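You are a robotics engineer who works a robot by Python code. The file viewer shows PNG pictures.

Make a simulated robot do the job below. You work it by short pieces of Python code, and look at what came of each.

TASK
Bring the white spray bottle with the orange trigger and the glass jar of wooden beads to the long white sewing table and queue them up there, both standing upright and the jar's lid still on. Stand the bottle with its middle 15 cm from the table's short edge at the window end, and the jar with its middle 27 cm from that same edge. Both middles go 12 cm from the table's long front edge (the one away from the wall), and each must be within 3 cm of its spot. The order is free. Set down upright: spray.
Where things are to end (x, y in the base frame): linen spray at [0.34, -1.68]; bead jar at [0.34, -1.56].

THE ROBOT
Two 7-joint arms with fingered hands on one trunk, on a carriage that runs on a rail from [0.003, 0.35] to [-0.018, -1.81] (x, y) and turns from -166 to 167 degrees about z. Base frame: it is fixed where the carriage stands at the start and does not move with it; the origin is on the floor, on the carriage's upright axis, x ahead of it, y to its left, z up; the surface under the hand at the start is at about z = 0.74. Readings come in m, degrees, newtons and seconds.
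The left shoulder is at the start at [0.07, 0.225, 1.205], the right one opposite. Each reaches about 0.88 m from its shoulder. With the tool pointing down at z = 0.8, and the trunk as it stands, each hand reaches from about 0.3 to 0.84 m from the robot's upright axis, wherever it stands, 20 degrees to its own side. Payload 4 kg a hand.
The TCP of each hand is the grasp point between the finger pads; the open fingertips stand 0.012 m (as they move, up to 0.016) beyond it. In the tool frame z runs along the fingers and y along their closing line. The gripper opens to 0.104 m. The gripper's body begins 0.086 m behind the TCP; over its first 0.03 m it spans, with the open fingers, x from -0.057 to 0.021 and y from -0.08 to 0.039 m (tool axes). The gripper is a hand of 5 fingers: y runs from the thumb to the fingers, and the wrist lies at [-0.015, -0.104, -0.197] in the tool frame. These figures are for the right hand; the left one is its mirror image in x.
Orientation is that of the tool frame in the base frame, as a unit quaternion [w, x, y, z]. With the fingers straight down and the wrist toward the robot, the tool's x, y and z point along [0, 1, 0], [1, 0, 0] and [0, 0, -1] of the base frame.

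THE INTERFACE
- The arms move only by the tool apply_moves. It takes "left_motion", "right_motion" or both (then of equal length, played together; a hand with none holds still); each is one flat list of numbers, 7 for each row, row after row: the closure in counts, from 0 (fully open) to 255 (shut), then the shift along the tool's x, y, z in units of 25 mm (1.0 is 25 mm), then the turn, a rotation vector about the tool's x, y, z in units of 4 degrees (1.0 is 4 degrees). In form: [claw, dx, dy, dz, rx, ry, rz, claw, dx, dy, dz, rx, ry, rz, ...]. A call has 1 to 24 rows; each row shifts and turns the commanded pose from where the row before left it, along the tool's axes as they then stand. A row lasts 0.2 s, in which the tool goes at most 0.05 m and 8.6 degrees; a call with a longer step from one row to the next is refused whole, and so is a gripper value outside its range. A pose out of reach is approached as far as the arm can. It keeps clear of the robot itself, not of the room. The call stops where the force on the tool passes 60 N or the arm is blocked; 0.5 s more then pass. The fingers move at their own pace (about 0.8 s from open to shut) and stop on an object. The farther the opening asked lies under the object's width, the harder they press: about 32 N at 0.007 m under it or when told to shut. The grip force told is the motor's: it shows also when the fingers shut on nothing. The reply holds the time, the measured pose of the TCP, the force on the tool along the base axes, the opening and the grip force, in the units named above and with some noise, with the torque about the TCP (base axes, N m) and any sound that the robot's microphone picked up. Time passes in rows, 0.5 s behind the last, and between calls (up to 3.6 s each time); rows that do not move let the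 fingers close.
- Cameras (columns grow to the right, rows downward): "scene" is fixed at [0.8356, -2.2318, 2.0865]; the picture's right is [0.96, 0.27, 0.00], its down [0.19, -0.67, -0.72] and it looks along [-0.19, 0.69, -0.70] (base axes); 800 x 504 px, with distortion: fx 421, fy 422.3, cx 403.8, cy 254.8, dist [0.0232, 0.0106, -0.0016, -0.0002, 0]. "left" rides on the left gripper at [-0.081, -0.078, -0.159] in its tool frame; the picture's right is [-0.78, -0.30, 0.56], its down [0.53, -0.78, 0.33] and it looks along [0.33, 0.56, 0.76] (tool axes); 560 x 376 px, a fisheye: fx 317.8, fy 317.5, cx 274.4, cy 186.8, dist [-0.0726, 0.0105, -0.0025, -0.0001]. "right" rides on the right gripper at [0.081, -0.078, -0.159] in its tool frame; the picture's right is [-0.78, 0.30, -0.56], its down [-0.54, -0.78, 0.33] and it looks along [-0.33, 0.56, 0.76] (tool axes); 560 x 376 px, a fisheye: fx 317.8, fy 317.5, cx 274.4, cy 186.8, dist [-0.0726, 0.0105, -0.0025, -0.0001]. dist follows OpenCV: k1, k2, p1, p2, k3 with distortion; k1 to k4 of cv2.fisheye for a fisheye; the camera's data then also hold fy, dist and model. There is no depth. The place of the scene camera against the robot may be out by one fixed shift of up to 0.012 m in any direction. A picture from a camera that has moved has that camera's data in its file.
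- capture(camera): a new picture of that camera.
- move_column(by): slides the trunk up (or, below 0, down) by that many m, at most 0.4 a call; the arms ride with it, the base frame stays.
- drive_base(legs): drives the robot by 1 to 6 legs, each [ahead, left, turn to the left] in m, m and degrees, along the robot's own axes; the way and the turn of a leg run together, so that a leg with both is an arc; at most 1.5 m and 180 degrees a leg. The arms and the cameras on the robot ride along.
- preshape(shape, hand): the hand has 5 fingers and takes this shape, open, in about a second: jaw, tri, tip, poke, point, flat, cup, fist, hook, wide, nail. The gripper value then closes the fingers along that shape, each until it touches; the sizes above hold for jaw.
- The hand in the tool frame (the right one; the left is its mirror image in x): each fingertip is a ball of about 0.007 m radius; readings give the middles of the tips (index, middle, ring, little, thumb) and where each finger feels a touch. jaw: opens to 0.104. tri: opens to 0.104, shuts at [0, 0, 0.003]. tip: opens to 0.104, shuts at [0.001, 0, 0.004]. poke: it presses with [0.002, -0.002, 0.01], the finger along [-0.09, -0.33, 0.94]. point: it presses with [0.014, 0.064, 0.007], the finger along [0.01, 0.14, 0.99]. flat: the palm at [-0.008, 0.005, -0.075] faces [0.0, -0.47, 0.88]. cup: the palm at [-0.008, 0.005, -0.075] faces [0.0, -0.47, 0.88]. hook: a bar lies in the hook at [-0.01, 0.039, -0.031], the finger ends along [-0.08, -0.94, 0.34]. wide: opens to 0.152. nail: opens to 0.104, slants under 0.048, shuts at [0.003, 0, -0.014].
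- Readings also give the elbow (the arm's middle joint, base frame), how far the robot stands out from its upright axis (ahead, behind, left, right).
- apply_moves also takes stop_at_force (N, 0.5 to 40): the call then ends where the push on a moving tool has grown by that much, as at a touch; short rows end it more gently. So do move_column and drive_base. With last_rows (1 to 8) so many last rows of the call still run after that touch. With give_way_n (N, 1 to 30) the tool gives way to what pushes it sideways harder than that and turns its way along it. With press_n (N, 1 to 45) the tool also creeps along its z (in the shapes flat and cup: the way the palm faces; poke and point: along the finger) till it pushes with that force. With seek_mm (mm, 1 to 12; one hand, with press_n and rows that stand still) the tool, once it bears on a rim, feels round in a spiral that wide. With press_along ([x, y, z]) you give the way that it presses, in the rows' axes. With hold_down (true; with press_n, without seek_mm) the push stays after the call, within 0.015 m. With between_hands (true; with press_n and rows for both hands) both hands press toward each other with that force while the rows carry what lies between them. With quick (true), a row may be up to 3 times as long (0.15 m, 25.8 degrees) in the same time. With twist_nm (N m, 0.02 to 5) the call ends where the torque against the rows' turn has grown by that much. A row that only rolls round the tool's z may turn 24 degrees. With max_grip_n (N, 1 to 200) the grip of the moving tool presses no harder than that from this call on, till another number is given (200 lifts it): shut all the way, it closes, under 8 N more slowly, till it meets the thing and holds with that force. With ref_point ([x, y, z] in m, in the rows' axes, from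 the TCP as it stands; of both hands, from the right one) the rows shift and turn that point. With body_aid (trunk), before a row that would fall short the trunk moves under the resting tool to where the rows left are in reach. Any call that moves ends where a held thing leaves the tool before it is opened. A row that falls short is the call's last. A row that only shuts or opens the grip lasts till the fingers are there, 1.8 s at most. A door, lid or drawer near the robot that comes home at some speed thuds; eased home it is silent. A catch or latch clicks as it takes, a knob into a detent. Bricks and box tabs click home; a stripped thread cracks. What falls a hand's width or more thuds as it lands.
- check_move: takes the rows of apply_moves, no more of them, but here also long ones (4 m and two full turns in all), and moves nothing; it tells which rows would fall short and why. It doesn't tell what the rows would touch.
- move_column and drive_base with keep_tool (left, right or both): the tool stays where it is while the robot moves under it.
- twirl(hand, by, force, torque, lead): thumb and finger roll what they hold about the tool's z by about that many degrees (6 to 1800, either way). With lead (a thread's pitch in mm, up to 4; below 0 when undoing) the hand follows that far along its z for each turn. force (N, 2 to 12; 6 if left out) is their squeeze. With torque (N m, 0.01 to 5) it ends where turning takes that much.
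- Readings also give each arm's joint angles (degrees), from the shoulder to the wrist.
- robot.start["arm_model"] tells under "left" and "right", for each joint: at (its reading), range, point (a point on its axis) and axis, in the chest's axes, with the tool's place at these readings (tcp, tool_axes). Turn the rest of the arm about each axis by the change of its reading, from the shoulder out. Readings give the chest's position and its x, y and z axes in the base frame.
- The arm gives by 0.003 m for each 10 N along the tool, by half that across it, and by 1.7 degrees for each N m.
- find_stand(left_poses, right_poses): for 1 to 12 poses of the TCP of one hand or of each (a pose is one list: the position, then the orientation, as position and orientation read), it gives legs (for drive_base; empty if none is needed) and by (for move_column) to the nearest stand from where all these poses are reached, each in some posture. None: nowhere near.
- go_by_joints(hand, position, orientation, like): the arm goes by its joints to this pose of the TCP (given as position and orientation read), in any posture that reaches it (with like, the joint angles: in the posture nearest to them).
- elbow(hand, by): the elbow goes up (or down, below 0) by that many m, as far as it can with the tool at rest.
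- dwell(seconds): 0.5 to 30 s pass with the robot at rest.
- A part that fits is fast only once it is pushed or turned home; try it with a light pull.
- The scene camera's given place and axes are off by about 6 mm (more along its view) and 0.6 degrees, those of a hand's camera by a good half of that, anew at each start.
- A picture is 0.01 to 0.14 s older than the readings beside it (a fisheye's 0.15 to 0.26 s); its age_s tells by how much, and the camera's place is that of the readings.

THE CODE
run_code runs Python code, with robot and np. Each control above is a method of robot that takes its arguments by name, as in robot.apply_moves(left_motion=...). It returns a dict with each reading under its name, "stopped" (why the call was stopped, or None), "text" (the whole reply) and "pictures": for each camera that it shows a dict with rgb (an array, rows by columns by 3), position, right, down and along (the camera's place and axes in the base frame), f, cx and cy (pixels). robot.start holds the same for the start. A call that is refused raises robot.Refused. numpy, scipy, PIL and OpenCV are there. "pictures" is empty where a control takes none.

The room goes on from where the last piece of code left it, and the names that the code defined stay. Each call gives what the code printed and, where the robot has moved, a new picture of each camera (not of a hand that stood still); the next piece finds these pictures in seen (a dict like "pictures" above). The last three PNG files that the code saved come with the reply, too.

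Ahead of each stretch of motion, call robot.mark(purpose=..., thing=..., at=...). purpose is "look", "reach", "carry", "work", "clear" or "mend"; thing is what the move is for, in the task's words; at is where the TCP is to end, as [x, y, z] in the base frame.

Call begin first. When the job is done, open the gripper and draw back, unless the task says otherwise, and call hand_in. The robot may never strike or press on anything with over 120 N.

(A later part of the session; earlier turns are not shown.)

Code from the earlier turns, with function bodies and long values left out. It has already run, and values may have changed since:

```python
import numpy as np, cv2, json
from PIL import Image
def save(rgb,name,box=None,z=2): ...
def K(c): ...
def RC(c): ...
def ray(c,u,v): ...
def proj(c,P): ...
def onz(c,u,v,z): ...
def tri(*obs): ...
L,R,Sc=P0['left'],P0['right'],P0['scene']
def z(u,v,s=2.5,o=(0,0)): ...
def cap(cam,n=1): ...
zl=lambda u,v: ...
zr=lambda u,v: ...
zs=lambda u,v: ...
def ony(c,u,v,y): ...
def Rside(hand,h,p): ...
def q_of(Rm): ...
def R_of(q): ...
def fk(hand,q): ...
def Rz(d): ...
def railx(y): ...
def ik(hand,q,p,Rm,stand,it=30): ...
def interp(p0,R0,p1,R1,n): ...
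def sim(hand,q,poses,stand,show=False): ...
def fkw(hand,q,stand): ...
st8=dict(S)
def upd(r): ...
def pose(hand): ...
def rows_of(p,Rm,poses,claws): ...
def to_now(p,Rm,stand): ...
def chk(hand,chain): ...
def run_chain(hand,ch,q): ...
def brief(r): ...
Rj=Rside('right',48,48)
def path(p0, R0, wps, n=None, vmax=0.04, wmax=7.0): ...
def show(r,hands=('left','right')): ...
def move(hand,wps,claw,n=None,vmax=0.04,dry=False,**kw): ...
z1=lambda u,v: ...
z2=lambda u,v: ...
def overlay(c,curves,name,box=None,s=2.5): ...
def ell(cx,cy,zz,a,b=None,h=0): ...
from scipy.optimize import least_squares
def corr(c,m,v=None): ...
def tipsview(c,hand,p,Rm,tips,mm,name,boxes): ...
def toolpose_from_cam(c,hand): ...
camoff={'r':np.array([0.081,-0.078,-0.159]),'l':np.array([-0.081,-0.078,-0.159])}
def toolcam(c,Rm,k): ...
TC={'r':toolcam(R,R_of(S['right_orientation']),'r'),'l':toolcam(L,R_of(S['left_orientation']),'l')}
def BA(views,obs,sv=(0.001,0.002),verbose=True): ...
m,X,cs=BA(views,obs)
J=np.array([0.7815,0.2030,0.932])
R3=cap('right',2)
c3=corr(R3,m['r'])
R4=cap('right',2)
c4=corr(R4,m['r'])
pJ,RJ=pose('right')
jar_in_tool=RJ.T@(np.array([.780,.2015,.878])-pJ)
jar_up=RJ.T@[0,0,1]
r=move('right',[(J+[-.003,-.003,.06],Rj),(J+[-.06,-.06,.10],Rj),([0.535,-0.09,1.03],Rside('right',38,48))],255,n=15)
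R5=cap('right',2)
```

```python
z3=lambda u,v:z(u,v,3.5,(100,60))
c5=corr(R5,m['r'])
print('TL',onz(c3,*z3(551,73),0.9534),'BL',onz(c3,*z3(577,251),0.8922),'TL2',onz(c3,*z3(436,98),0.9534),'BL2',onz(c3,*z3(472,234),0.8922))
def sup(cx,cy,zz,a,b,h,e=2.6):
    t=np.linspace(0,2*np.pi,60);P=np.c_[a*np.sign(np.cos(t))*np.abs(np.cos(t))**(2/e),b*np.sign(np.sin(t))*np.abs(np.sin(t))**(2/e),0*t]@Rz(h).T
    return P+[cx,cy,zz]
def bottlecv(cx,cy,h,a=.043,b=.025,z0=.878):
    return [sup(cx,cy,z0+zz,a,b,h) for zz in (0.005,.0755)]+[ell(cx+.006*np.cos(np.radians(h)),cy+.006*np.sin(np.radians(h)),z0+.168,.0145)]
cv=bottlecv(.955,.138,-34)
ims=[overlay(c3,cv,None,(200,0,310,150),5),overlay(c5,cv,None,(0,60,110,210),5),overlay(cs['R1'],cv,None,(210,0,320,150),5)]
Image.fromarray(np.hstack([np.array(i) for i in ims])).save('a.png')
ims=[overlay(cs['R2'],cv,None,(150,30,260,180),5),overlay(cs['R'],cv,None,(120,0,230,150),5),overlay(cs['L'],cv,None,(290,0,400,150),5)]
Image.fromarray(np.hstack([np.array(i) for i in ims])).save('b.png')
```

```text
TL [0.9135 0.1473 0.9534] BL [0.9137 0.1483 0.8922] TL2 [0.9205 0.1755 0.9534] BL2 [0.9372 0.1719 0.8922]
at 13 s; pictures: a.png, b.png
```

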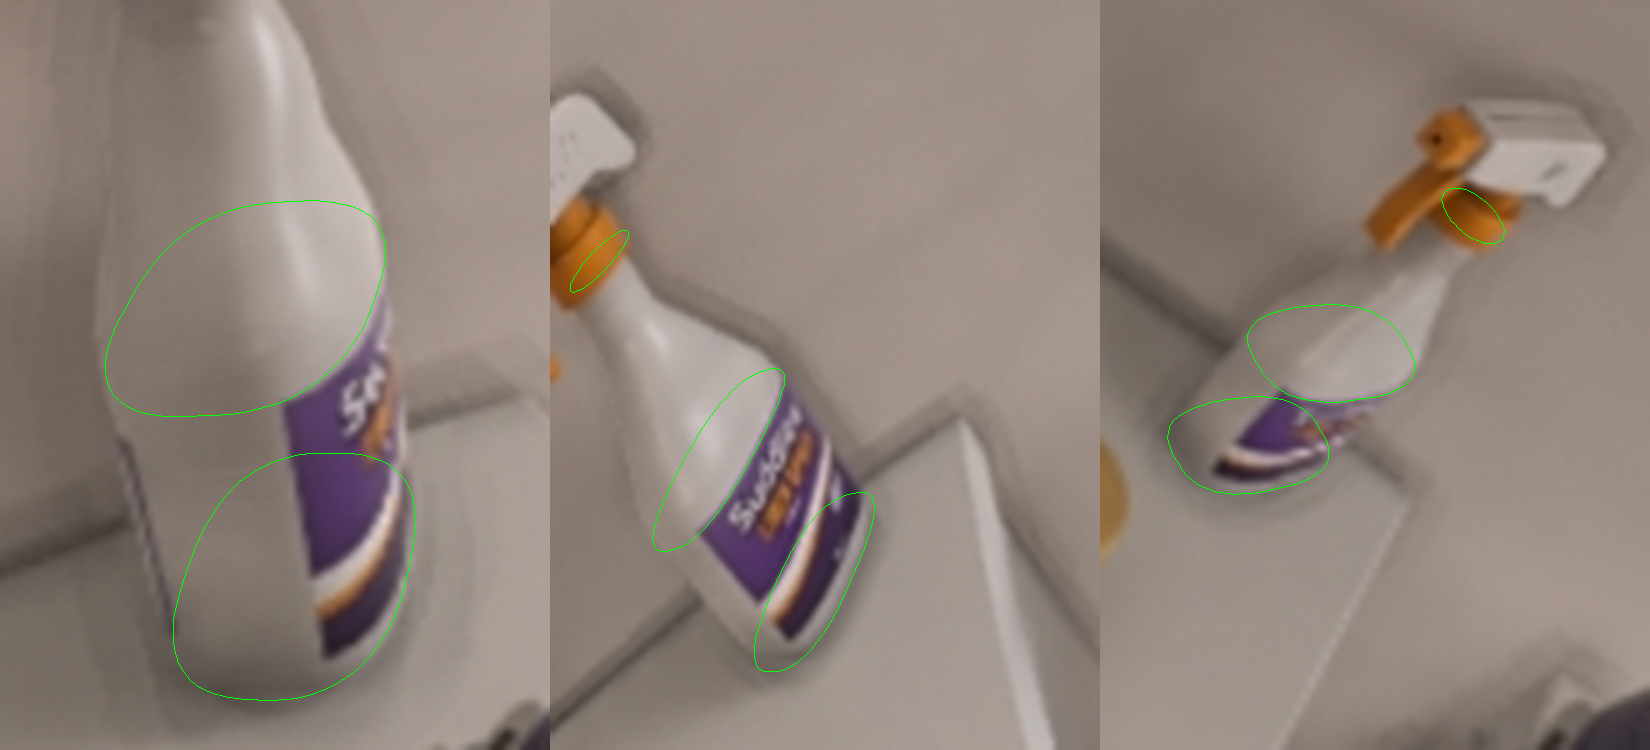

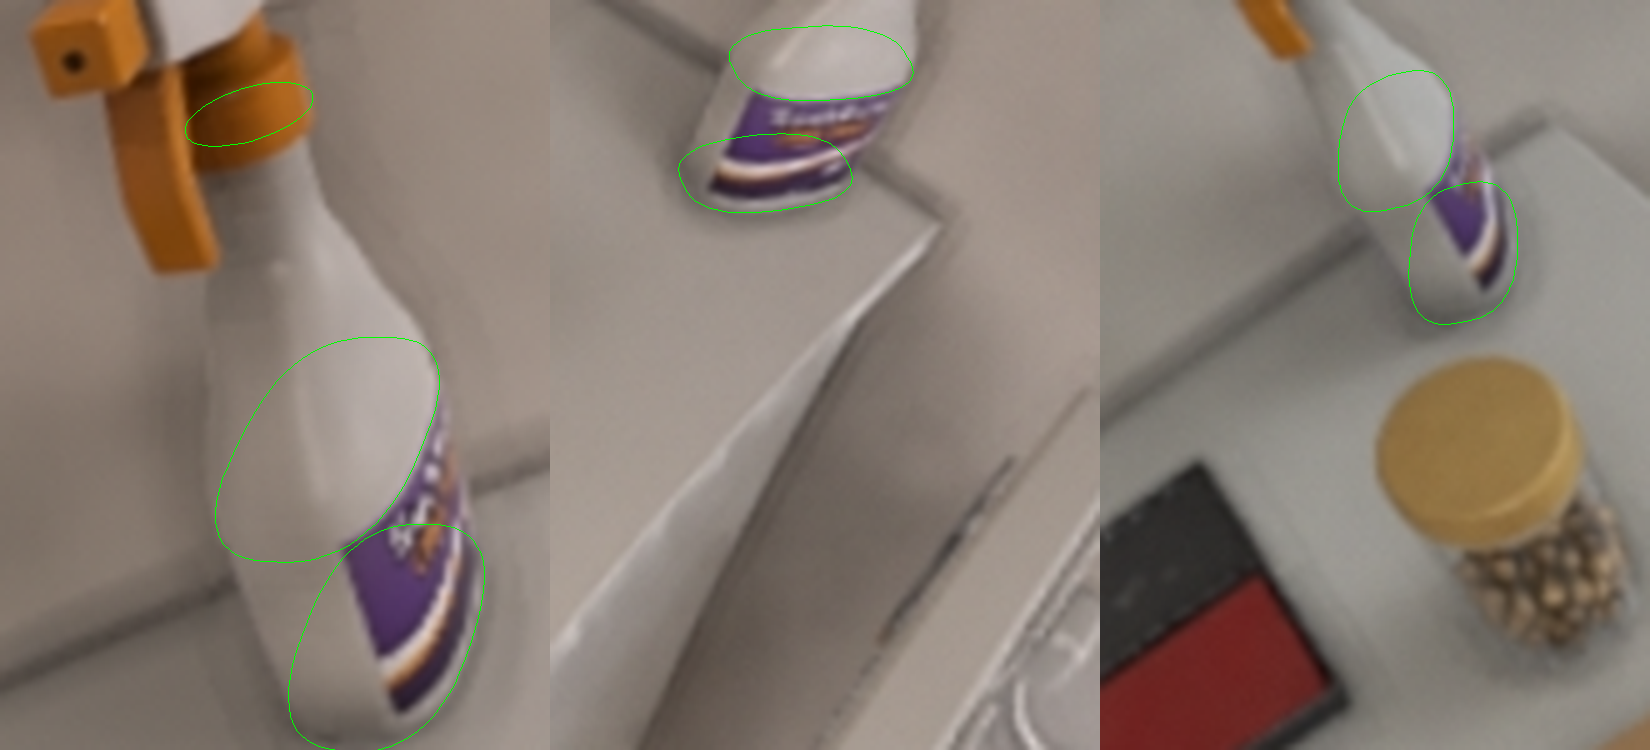

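```python
Bt=np.array([0.953,0.1392,0.945]);Rb=Rside('left',-32,25)
robot.mark(purpose='reach',thing='white spray bottle with the orange trigger',at=Bt.tolist())
r=robot.drive_base(legs=[[0,0,-45.0]]);show(r)
L2=cap('left',2);R6=cap('right',2)
preB=Bt-0.135*Rb[:,2]+[0,0,0.005]
print(preB)
move('left',[(preB,Rb)],0,dry=True)
p0,R0=pose('left')
print(robot.check_move(left_motion=rows_of(p0,R0,[(preB,Rb),(Bt,Rb),(Bt+[-.02,.01,.06],Rb),([0.43,-0.12,1.04],Rside('left',-100,25))],0))['text'])
save(L2['rgb'],'b.png',None,2.5);save(R6['rgb'],'c.png',None,2.5)
```

```text
stopped: None t 15.3
left_position: [0.6104, 0.071, 1.1784]
left_orientation: [0.0, 0.924, 0.382, 0.001]
left_ft_force: [0.1, 0.6, 0.4]
left_ft_torque: [0.02, 0.01, 0.03]
left_gripper_width: 0.1038
left_grip_force: 0.2
left_fingertips: [[-0.0059, 0.0584, 0.0034], [0.0118, 0.0589, 0.0039], [0.0277, 0.0604, -0.0005], [0.0426, 0.0566, -0.0187], [0.0004, -0.059, 0.0012]]
left_joint angles: [64.5, 48.4, -20.0, 109.4, 58.1, -113.0, 30.2]
left_elbow: [0.5419, 0.3495, 1.1215]
right_position: [0.1567, -0.3778, 1.0321]
right_orientation: [0.019, 0.933, -0.058, 0.356]
right_ft_force: [0.7, -0.5, -2.4]
right_ft_torque: [0.02, 0.0, -0.01]
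right_gripper_width: 0.0549
right_grip_force: 17.5
right_fingertips: [[0.0039, 0.0364, 0.0037], [-0.0112, 0.0368, 0.0036], [-0.0277, 0.0321, -0.0002], [-0.0423, 0.0331, -0.0121], [0.0003, -0.0366, 0.0032]]
right_touch: [[0.0051, 0.0332, 0.0028], [-0.0106, 0.0328, 0.0051], [-0.0253, 0.0278, 0.0024], -, [0.0003, -0.0313, 0.0017]]
right_joint angles: [65.1, 80.3, -70.9, 132.4, -146.8, 66.8, -50.6]
right_elbow: [-0.2931, -0.2721, 1.1783]
trunk travel left (down, up): [-0.7, 0.24]
robot x, y, heading: [0.0031, 0.2215, -45.2]
stands out: [1.669, 0.336, 0.556, 1.692]
chest position: [0.0051, 0.2202, 1.2047]
[0.8492 0.204  1.0071]
22 rows: every row is in reach
every row is in reach
left fingertips at the last pose, as now bent (base frame): [[0.485, -0.136, 1.045], [0.487, -0.13, 1.029], [0.49, -0.119, 1.015], [0.491, -0.095, 1.009], [0.37, -0.112, 1.04]]
at 15 s; pictures: scene, right, left, b.png, c.png
```

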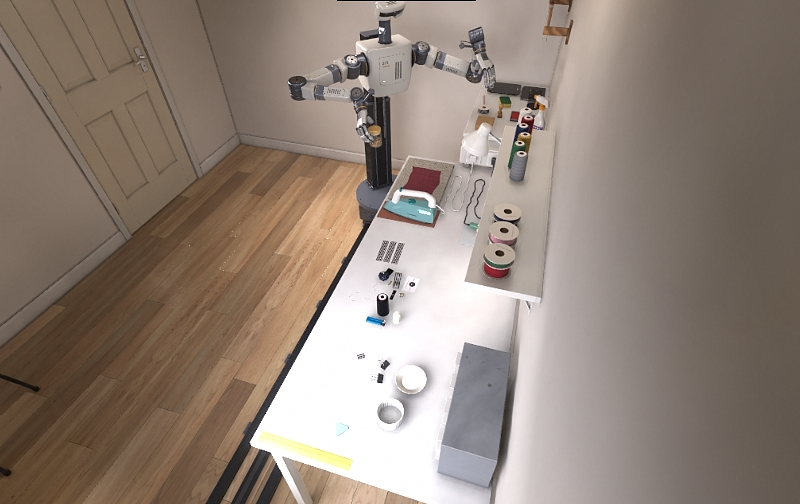

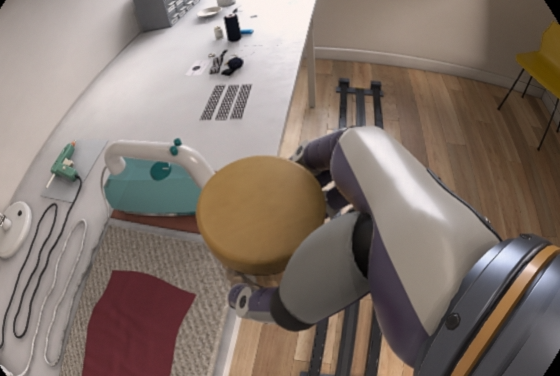

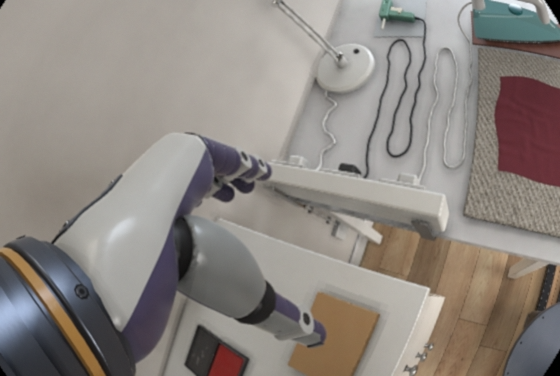

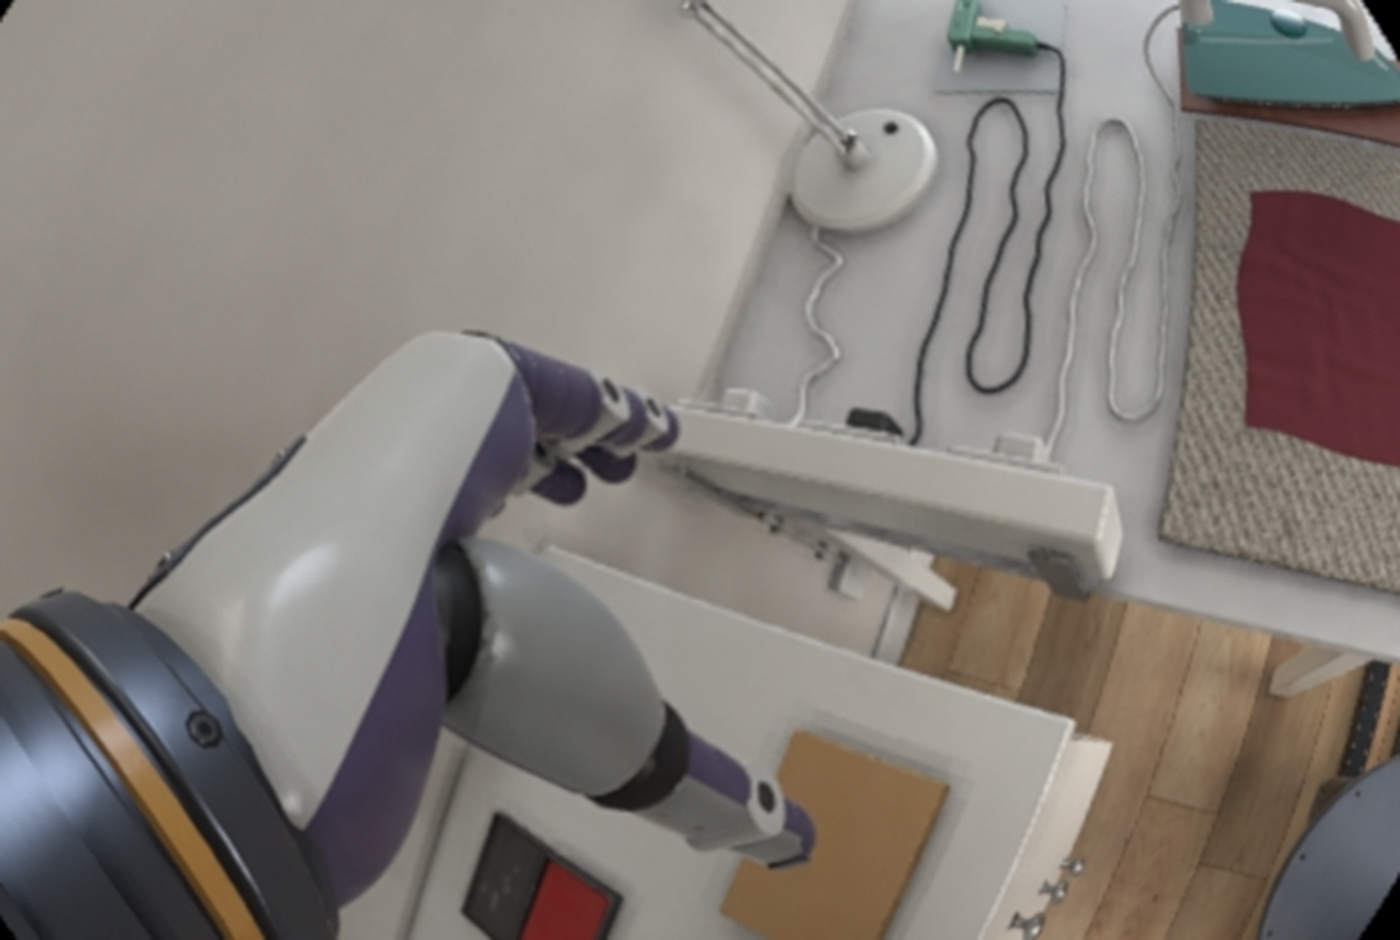

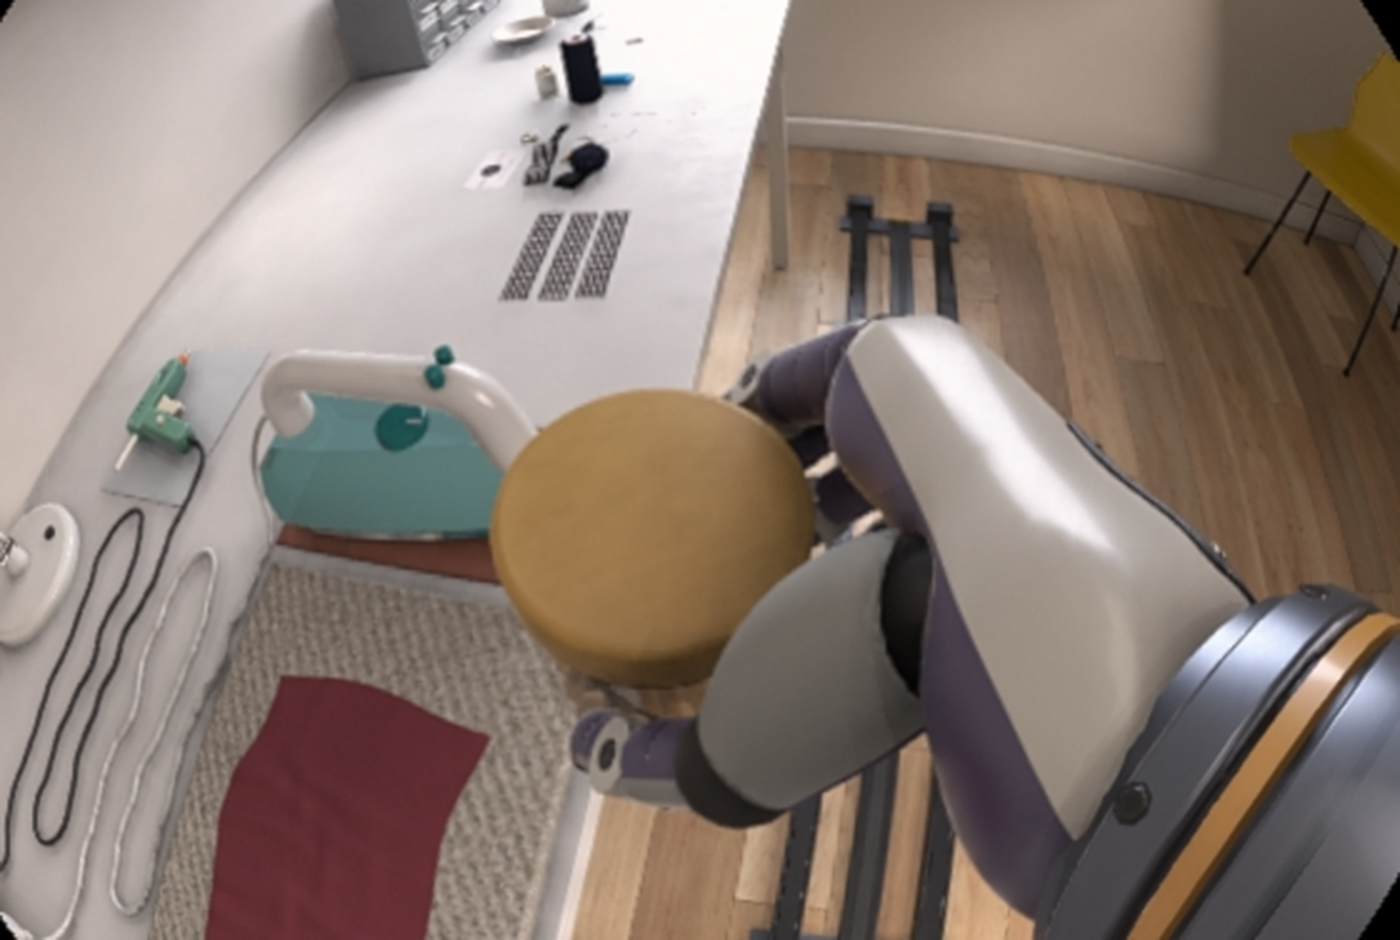

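```python
robot.mark(purpose='reach',thing='white spray bottle with the orange trigger',at=Bt.tolist())
r=move('left',[(preB,Rb)],45)
L3=cap('left',3);cl3=corr(L3,m['l'])
overlay(cl3,bottlecv(.955,.138,-32)+[[X['trig']],[X['TL']],[X['nozzle']]],'b.png',None,2.5)
```

```text
22 rows: every row is in reach
stopped: None t 20.2
left_position: [0.8486, 0.203, 1.0072]
left_orientation: [0.516, 0.234, 0.811, -0.149]
left_ft_force: [-0.8, 1.3, 0.2]
left_ft_torque: [0.0, 0.0, 0.02]
left_gripper_width: 0.0849
left_grip_force: 0.1
left_fingertips: [[-0.0058, 0.0509, 0.0041], [0.0112, 0.0504, 0.0046], [0.0266, 0.0512, -0.0004], [0.0429, 0.0513, -0.0161], [-0.0001, -0.0504, 0.0025]]
left_joint angles: [15.4, 32.7, 10.8, 99.3, -17.6, -67.4, 119.3]
left_elbow: [0.4129, 0.395, 0.9369]
left joints allow a turn about the tool's z of: [80.0, -220.0]
trunk travel left (down, up): [-0.7, 0.24]
robot x, y, heading: [0.0031, 0.2215, -45.2]
stands out: [1.67, 0.336, 0.652, 1.691]
chest position: [0.0046, 0.2199, 1.205]
at 20 s; pictures: scene, left, b.png
```

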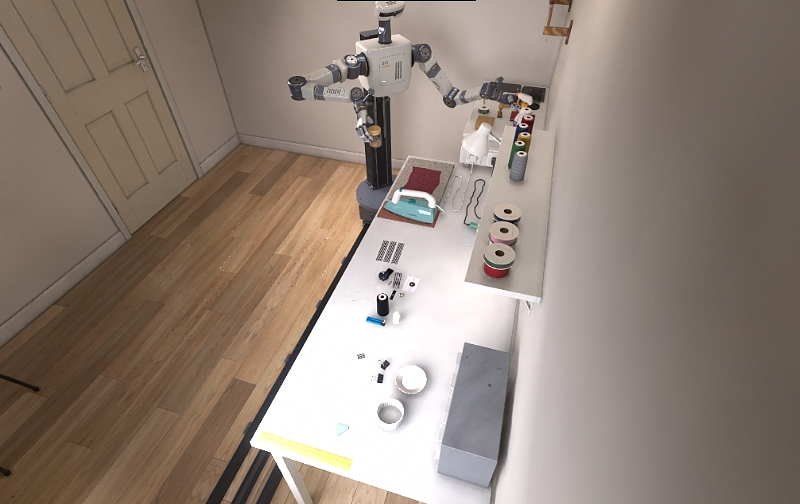

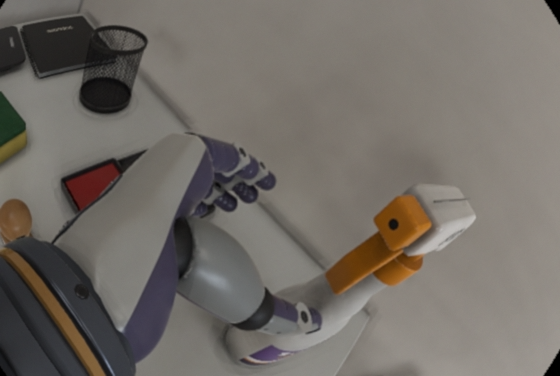

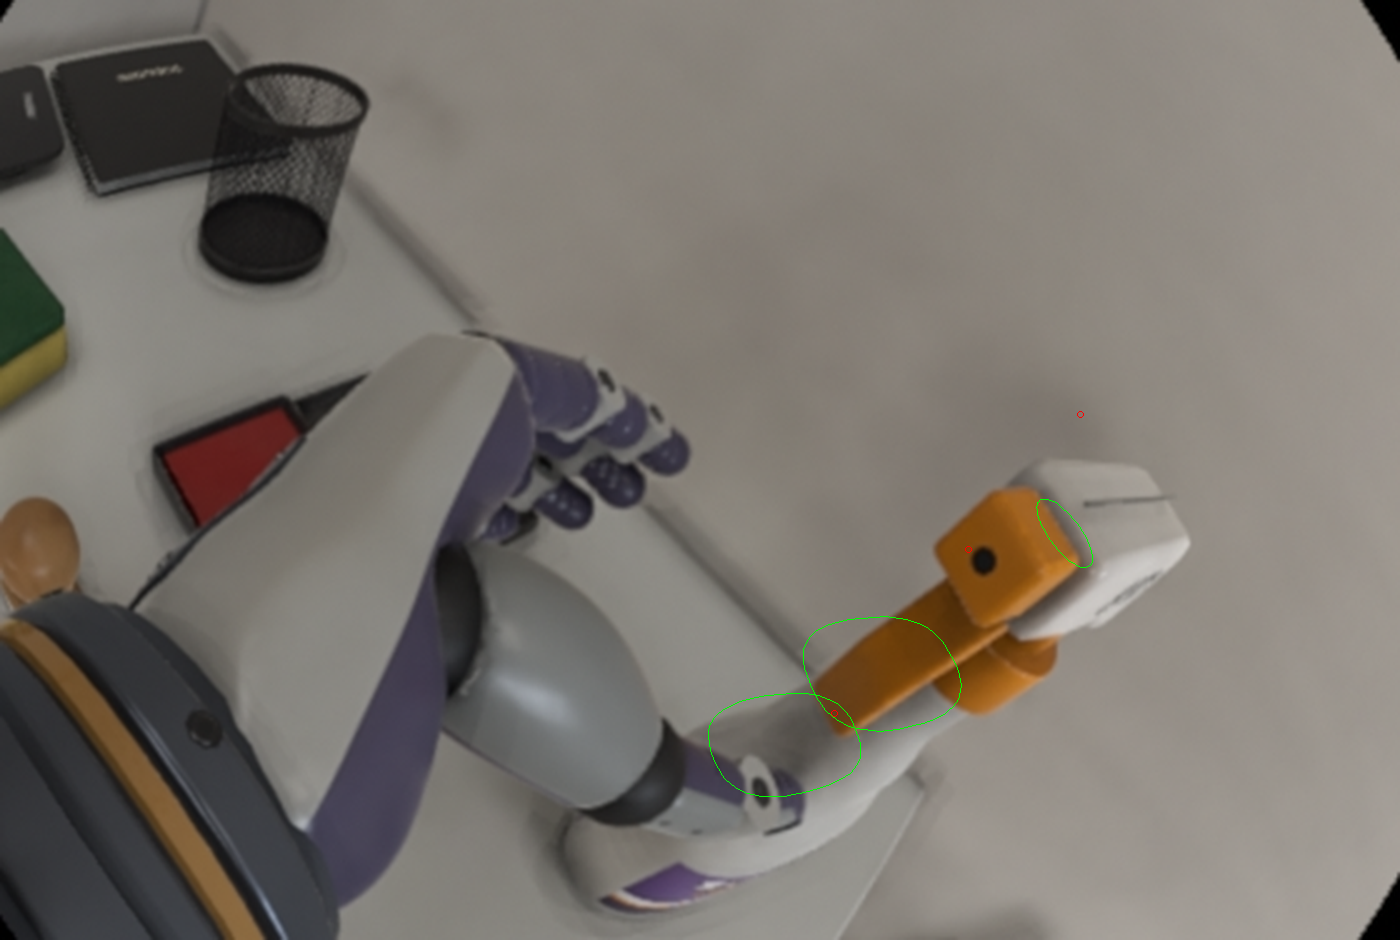

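```python
p,Rm=pose('left')
print('cam',L3['position'],L3['along'],L3['right'],L3['age_s'])
print('exp',p+Rm@camoff['l'],Rm@TC['l']['along'],Rm@TC['l']['right'])
print('seen',seen['left']['position'],seen['left']['along'])
for n in ('bc','stamp','red3','red4','nozzle','trig','TL','BL'):
    print(n,(proj(cl3,X[n])+.5)*2.5-.5,(proj(seen['left'],X[n])+.5)*2.5-.5)
Sc2=cap('scene',3)
a=overlay(Sc,[],None,(480,70,570,150),8);b=overlay(Sc2,[],None,(480,70,570,150),8)
Image.fromarray(np.hstack([np.array(a),np.array(b)])).save('a.png')
```

```text
cam [0.7149 0.1955 1.1501] [ 0.7592  0.1784 -0.6259] [ 0.5481 -0.6938  0.4671] 0.218
exp [0.7142 0.1955 1.1479] [ 0.7607  0.1787 -0.624 ] [ 0.5472 -0.6936  0.4684]
seen [0.7149 0.1955 1.1501] [ 0.7592  0.1784 -0.6259]
bc [[927.6677 796.3903]] [[927.9023 793.1268]]
stamp [[ 34.7188 549.9443]] [[ 33.6583 546.441 ]]
red3 [[162.6188 463.1139]] [[162.3732 457.9724]]
red4 [[281.9425 411.3583]] [[282.1316 405.6792]]
nozzle [[1080.7548  414.3261]] [[1083.773   413.4335]]
trig [[968.6166 549.6369]] [[970.2038 547.7356]]
TL [[834.5504 713.5583]] [[834.8598 710.7976]]
BL [[745.0684 774.2211]] [[745.0483 770.583 ]]
at 20 s; pictures: a.png
```

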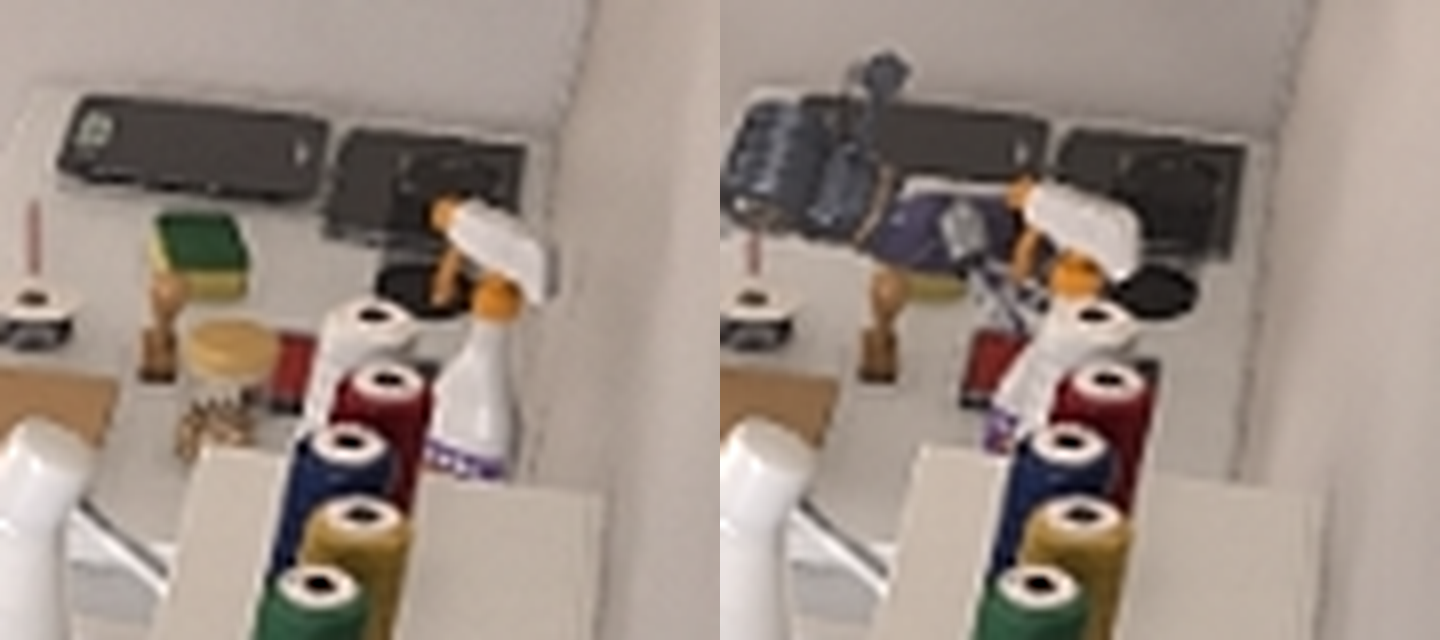

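```python
L4=cap('left',3);cl4=corr(L4,m['l'])
print('diff between two captures',np.abs(L4['rgb'].astype(int)-L3['rgb']).mean())
zz4=lambda u,v:(cl4,*z(u,v))
N=onz(*zz4(984,561),1.095);T=onz(*zz4(828,715),1.0326);BLn=onz(*zz4(600,902),0.8922);TLn=onz(*zz4(683,862),0.9534);HL=onz(*zz4(1098,628),1.062)
print('nozzle',N,N-X['nozzle']);print('trig',T,T-X['trig']);print('BL',BLn,BLn-X['BL']);print('TL',TLn,TLn-X['TL']);print('headlow',HL,HL-X['headlow'])
# scene: displacement at fixed height
for nm,a,b,zz in [('nozzle',(440,216),(1016-720,196),1.095),('collar',(497,300),(1077-720,275),1.055),('trig',(442,300),(1022-720,274),1.033)]:
    pa=onz(Sc,*z(*a,8,(480,70)),zz-0.015);pb=onz(Sc,*z(*b,8,(480,70)),zz-0.015);print(nm,pb-pa)
overlay(cl4,[],'b.png',(210,170,490,376),5)
print('tool',pose('left'))
```

```text
diff between two captures 0.9385290020263425
nozzle [0.8139 0.1753 1.095 ] [-0.091   0.0069 -0.    ]
trig [0.8328 0.1669 1.0326] [-0.0936  0.0075 -0.    ]
BL [0.8279 0.155  0.8922] [-0.0886  0.0084  0.    ]
TL [0.8286 0.1549 0.9534] [-0.0877  0.0085 -0.    ]
headlow [0.8949 0.1241 1.062 ] [-0.0886  0.0141  0.    ]
nozzle [-0.0988  0.0077  0.    ]
collar [-0.096   0.0151  0.    ]
trig [-0.0987  0.0169  0.    ]
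tool (array([0.8486, 0.203 , 1.0072]), array([[-0.3586,  0.5328,  0.7665],
       [ 0.2256,  0.8462, -0.4827],
       [-0.9058, -0.0002, -0.4236]]))
at 20 s; pictures: b.png
```

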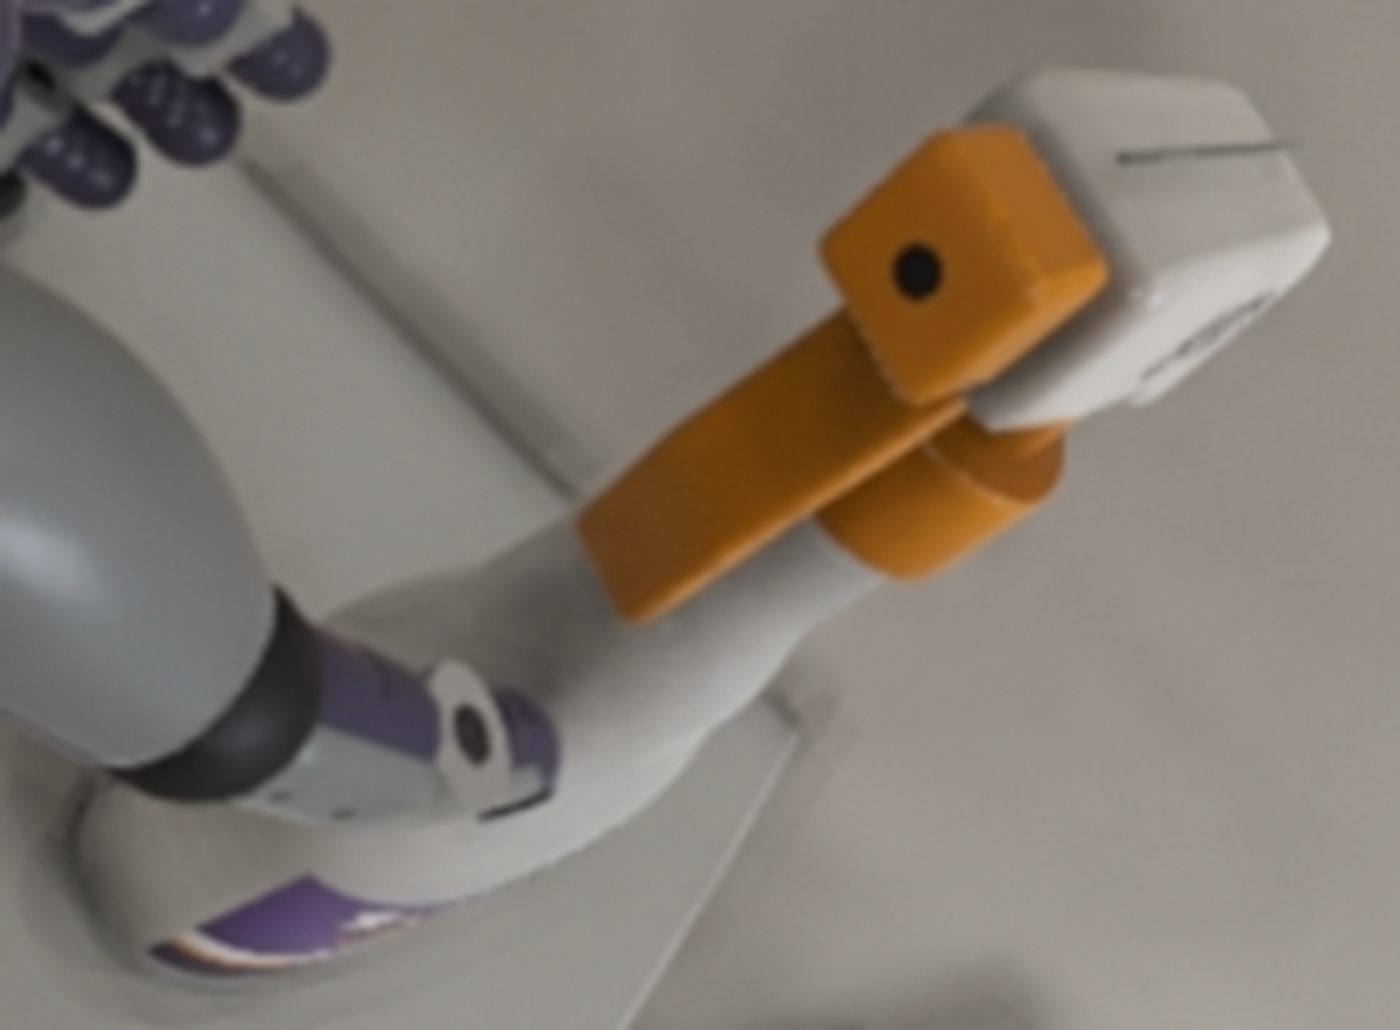

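```python
old={'nozzle':X['nozzle'],'trig':X['trig'],'BL':X['BL'],'TL':X['TL']}
px={'nozzle':z(917,272,5,(210,170)),'trig':z(604,573,5,(210,170)),'BL':z(148,949,5,(210,170)),'TL':z(312,873,5,(210,170))}
c0=np.array([.955,.138,0])
def f(x):
    res=[]
    for k in old: res+=list(proj(cl4,Rz(x[2])@(old[k]-c0)+[x[0],x[1],x[3]])[0]-px[k])
    return np.r_[res,x[3]/0.002,x[2]/6]
s=least_squares(f,[.865,.147,0,0]);print(s.x,s.fun)
overlay(cl4,bottlecv(s.x[0],s.x[1],-32+s.x[2]),'b.png',(210,170,490,376),5)
bx,by,dh=s.x[:3]
hb=-32+dh*0.5;Rb=Rside('left',hb,25);fw=np.array([np.cos(np.radians(hb)),np.sin(np.radians(hb)),0]);lf=np.array([-fw[1],fw[0],0])
Bt=np.array([bx,by,0.945])-0.001*fw
w1=np.array([bx,by,0.992])-0.046*fw+0.006*lf
w2=np.array([bx,by,0.966])-0.028*fw
print(w1,w2,Bt)
move('left',[(w1,Rb),(w2,Rb),(Bt,Rb)],45,n=9,dry=True)
q=st8['left_joint angles'];p0,R0=pose('left')
q,w,pts=sim('left',q,path(p0,R0,[(w1,Rb),(w2,Rb),(Bt,Rb)],9),(0.2215,-45.2,1.205),True);print(pts[5])
```

```text
[ 0.8666  0.1492  4.7    -0.0007] [-0.9181  0.6774  0.9505 -3.404   0.2548  1.7872  0.0152  2.0577 -0.3595  0.7833]
[0.8296 0.1772 0.992 ] [0.8423 0.1631 0.966 ] [0.8658 0.1497 0.945 ]
9 rows: every row is in reach
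[0.8441 0.199  1.006 ] [ 16.  32.  10. 100. -19. -68. 120.] 0.0 el [0.409  0.3901 0.9347]
[0.8354 0.1896 1.0017] [ 16.  30.   9. 100. -22. -70. 121.] 0.0 el [0.4043 0.3821 0.9296]
[0.8301 0.1802 0.9949] [ 17.  28.   8. 100. -24. -70. 122.] 0.0 el [0.4003 0.3725 0.9253]
[0.8311 0.1728 0.9859] [ 17.  27.   7.  98. -26. -70. 123.] 0.0 el [0.3986 0.3656 0.9232]
[0.8372 0.1669 0.9738] [ 18.  27.   6.  96. -28. -68. 125.] 0.0 el [0.3985 0.3601 0.9225]
[0.8446 0.1613 0.9631] [ 19.  26.   5.  93. -29. -66. 126.] 0.0 el [0.3999 0.354  0.9228]
[0.8533 0.1558 0.9541] [ 20.  26.   5.  89. -30. -64. 127.] 0.0 el [0.4029 0.3471 0.9244]
[0.8621 0.1514 0.9474] [ 21.  25.   4.  86. -31. -62. 128.] 0.0 el [0.4067 0.341  0.9267]
[0.8658 0.1497 0.945 ] [ 22.  25.   4.  85. -31. -62. 128.] 0.0001 el [0.4084 0.3384 0.9278]
[0.6531 0.1505 1.0149]
at 20 s; pictures: scene, b.png
```

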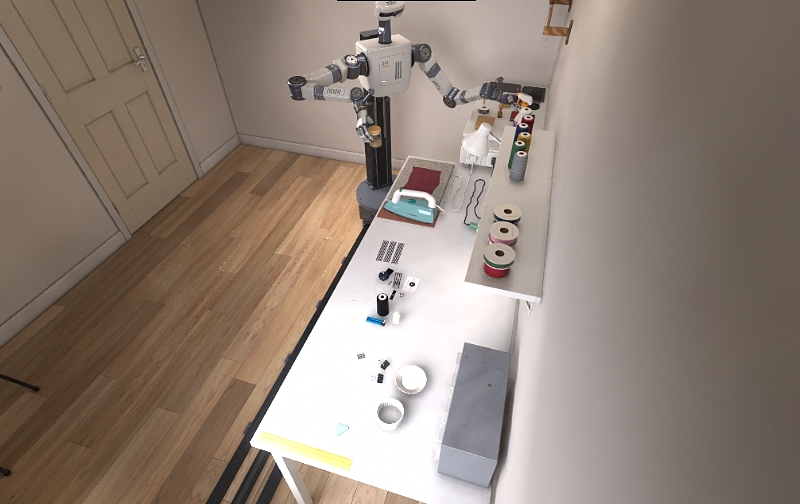

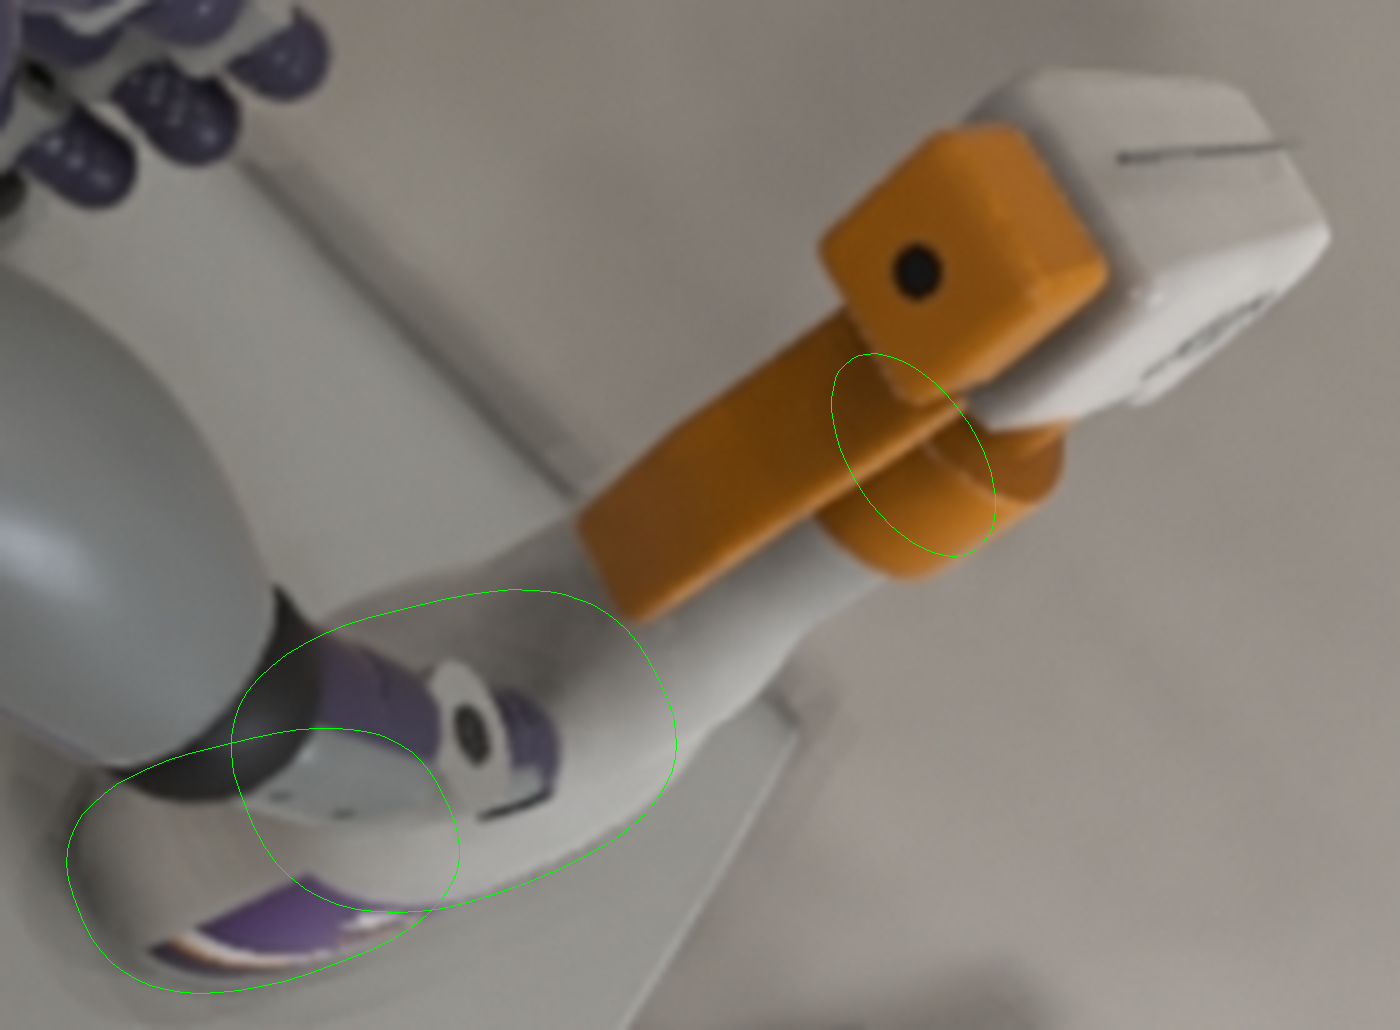

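```python
robot.mark(purpose='reach',thing='white spray bottle with the orange trigger',at=Bt.tolist())
r=move('left',[(w1,Rb),(w2,Rb),(Bt,Rb)],45,n=9)
L5=cap('left',2);cl5=corr(L5,m['l'])
newP={k:Rz(dh)@(old[k]-c0)+[bx,by,0] for k in old}
overlay(cl5,bottlecv(bx,by,-32+dh)+[[v] for v in newP.values()],'b.png',None,2.5)
```

```text
9 rows: every row is in reach
stopped: None t 23.1
left_position: [0.8678, 0.1507, 0.9426]
left_orientation: [0.518, 0.216, 0.816, -0.136]
left_ft_force: [0.2, 0.4, -0.2]
left_ft_torque: [0.02, 0.04, 0.02]
left_gripper_width: 0.0849
left_grip_force: 0.2
left_fingertips: [[-0.0058, 0.0509, 0.0041], [0.0112, 0.0504, 0.0046], [0.0266, 0.0512, -0.0004], [0.0429, 0.0513, -0.0161], [-0.0001, -0.0504, 0.0025]]
left_joint angles: [21.6, 26.1, 3.3, 84.9, -30.4, -62.2, 129.4]
left_elbow: [0.412, 0.3435, 0.9306]
left joints allow a turn about the tool's z of: [200.0, -210.0]
trunk travel left (down, up): [-0.7, 0.24]
robot x, y, heading: [0.0031, 0.2215, -45.2]
stands out: [1.67, 0.336, 0.627, 1.691]
chest position: [0.0047, 0.2198, 1.2052]
at 23 s; pictures: scene, left, b.png
```

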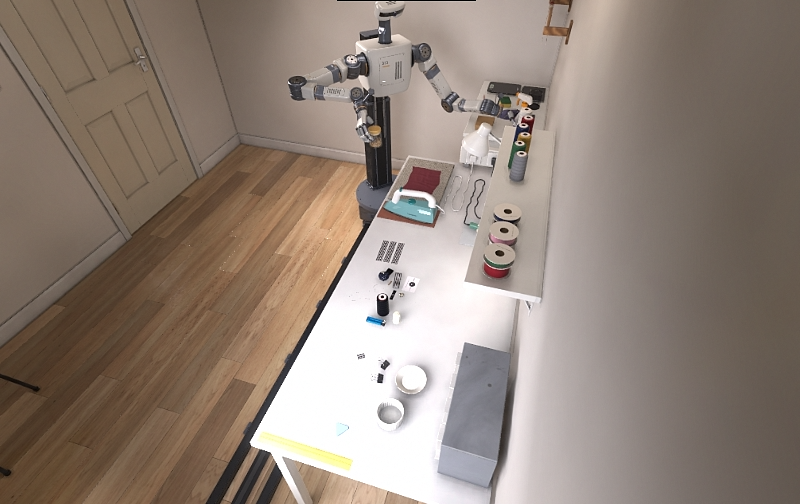

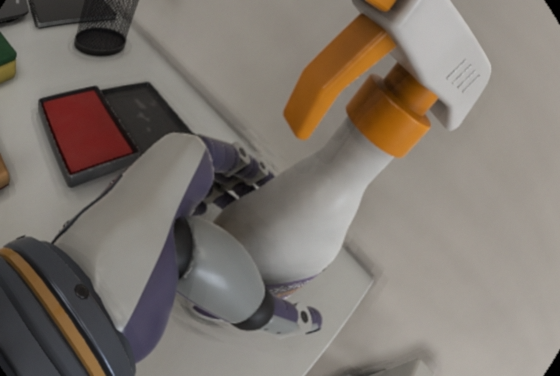

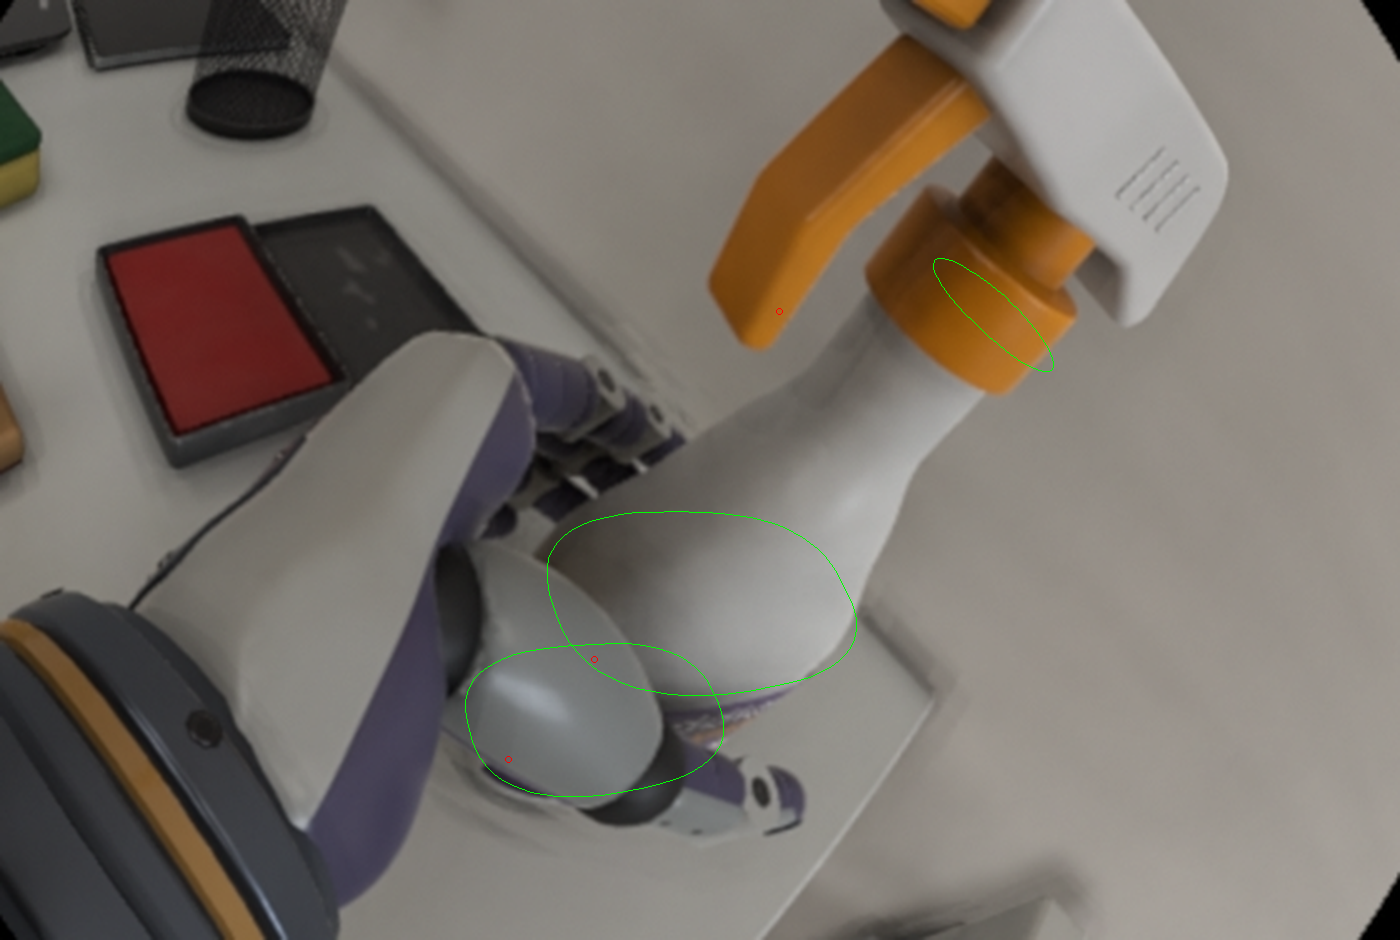

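```python
r=robot.apply_moves(left_motion=[255,0,0,0,0,0,0],max_grip_n=24);show(r)
L6=cap('left',2);cl6=corr(L6,m['l'])
overlay(cl6,bottlecv(bx,by,-32+dh)+[[v] for v in newP.values()],'b.png',None,2.5)
```

```text
stopped: None t 25.5
left_position: [0.8677, 0.1507, 0.943]
left_orientation: [0.518, 0.216, 0.816, -0.136]
left_ft_force: [0.8, -0.1, 0.3]
left_mean force: [-0.05, 0.01, -0.01]
left_ft_torque: [0.09, 0.0, -0.01]
left_gripper_width: 0.04
left_grip_force: 23.9
left_fingertips: [[-0.0062, 0.0261, 0.0031], [0.0106, 0.0263, 0.0039], [0.0281, 0.0273, 0.0], [0.0427, 0.024, -0.0121], [-0.0009, -0.0324, 0.003]]
left_touch: [[-0.0048, 0.0221, 0.0023], [0.0108, 0.022, 0.0041], [0.0278, 0.0213, 0.0011], [0.0418, 0.0193, -0.0123], [0.0003, -0.0269, 0.0034]]
left_joint angles: [21.7, 26.1, 3.3, 85.0, -30.4, -62.3, 129.3]
left_elbow: [0.412, 0.3435, 0.9306]
right_position: [0.1563, -0.3782, 1.032]
right_orientation: [0.019, 0.933, -0.058, 0.356]
right_ft_force: [0.3, 0.2, -3.4]
right_mean force: [0.03, 0.12, -2.94]
right_ft_torque: [0.03, 0.02, 0.0]
right_gripper_width: 0.0558
right_grip_force: 17.5
right_fingertips: [[0.0061, 0.0368, 0.004], [-0.0112, 0.0368, 0.0036], [-0.0277, 0.0321, -0.0002], [-0.0423, 0.0331, -0.0121], [-0.0002, -0.0355, 0.0021]]
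right_touch: [[0.0051, 0.033, 0.0028], [-0.0105, 0.0335, 0.0033], [-0.0243, 0.0277, 0.0018], -, [-0.0002, -0.031, 0.002]]
right_joint angles: [65.0, 80.3, -70.9, 132.4, -146.9, 66.8, -50.5]
right_elbow: [-0.2921, -0.2721, 1.1811]
left joints allow a turn about the tool's z of: [200.0, -210.0]
trunk travel left (down, up): [-0.7, 0.24]
robot x, y, heading: [0.0031, 0.2215, -45.2]
stands out: [1.67, 0.336, 0.617, 1.691]
chest position: [0.0049, 0.2199, 1.2052]
at 25 s; pictures: scene, left, b.png
```

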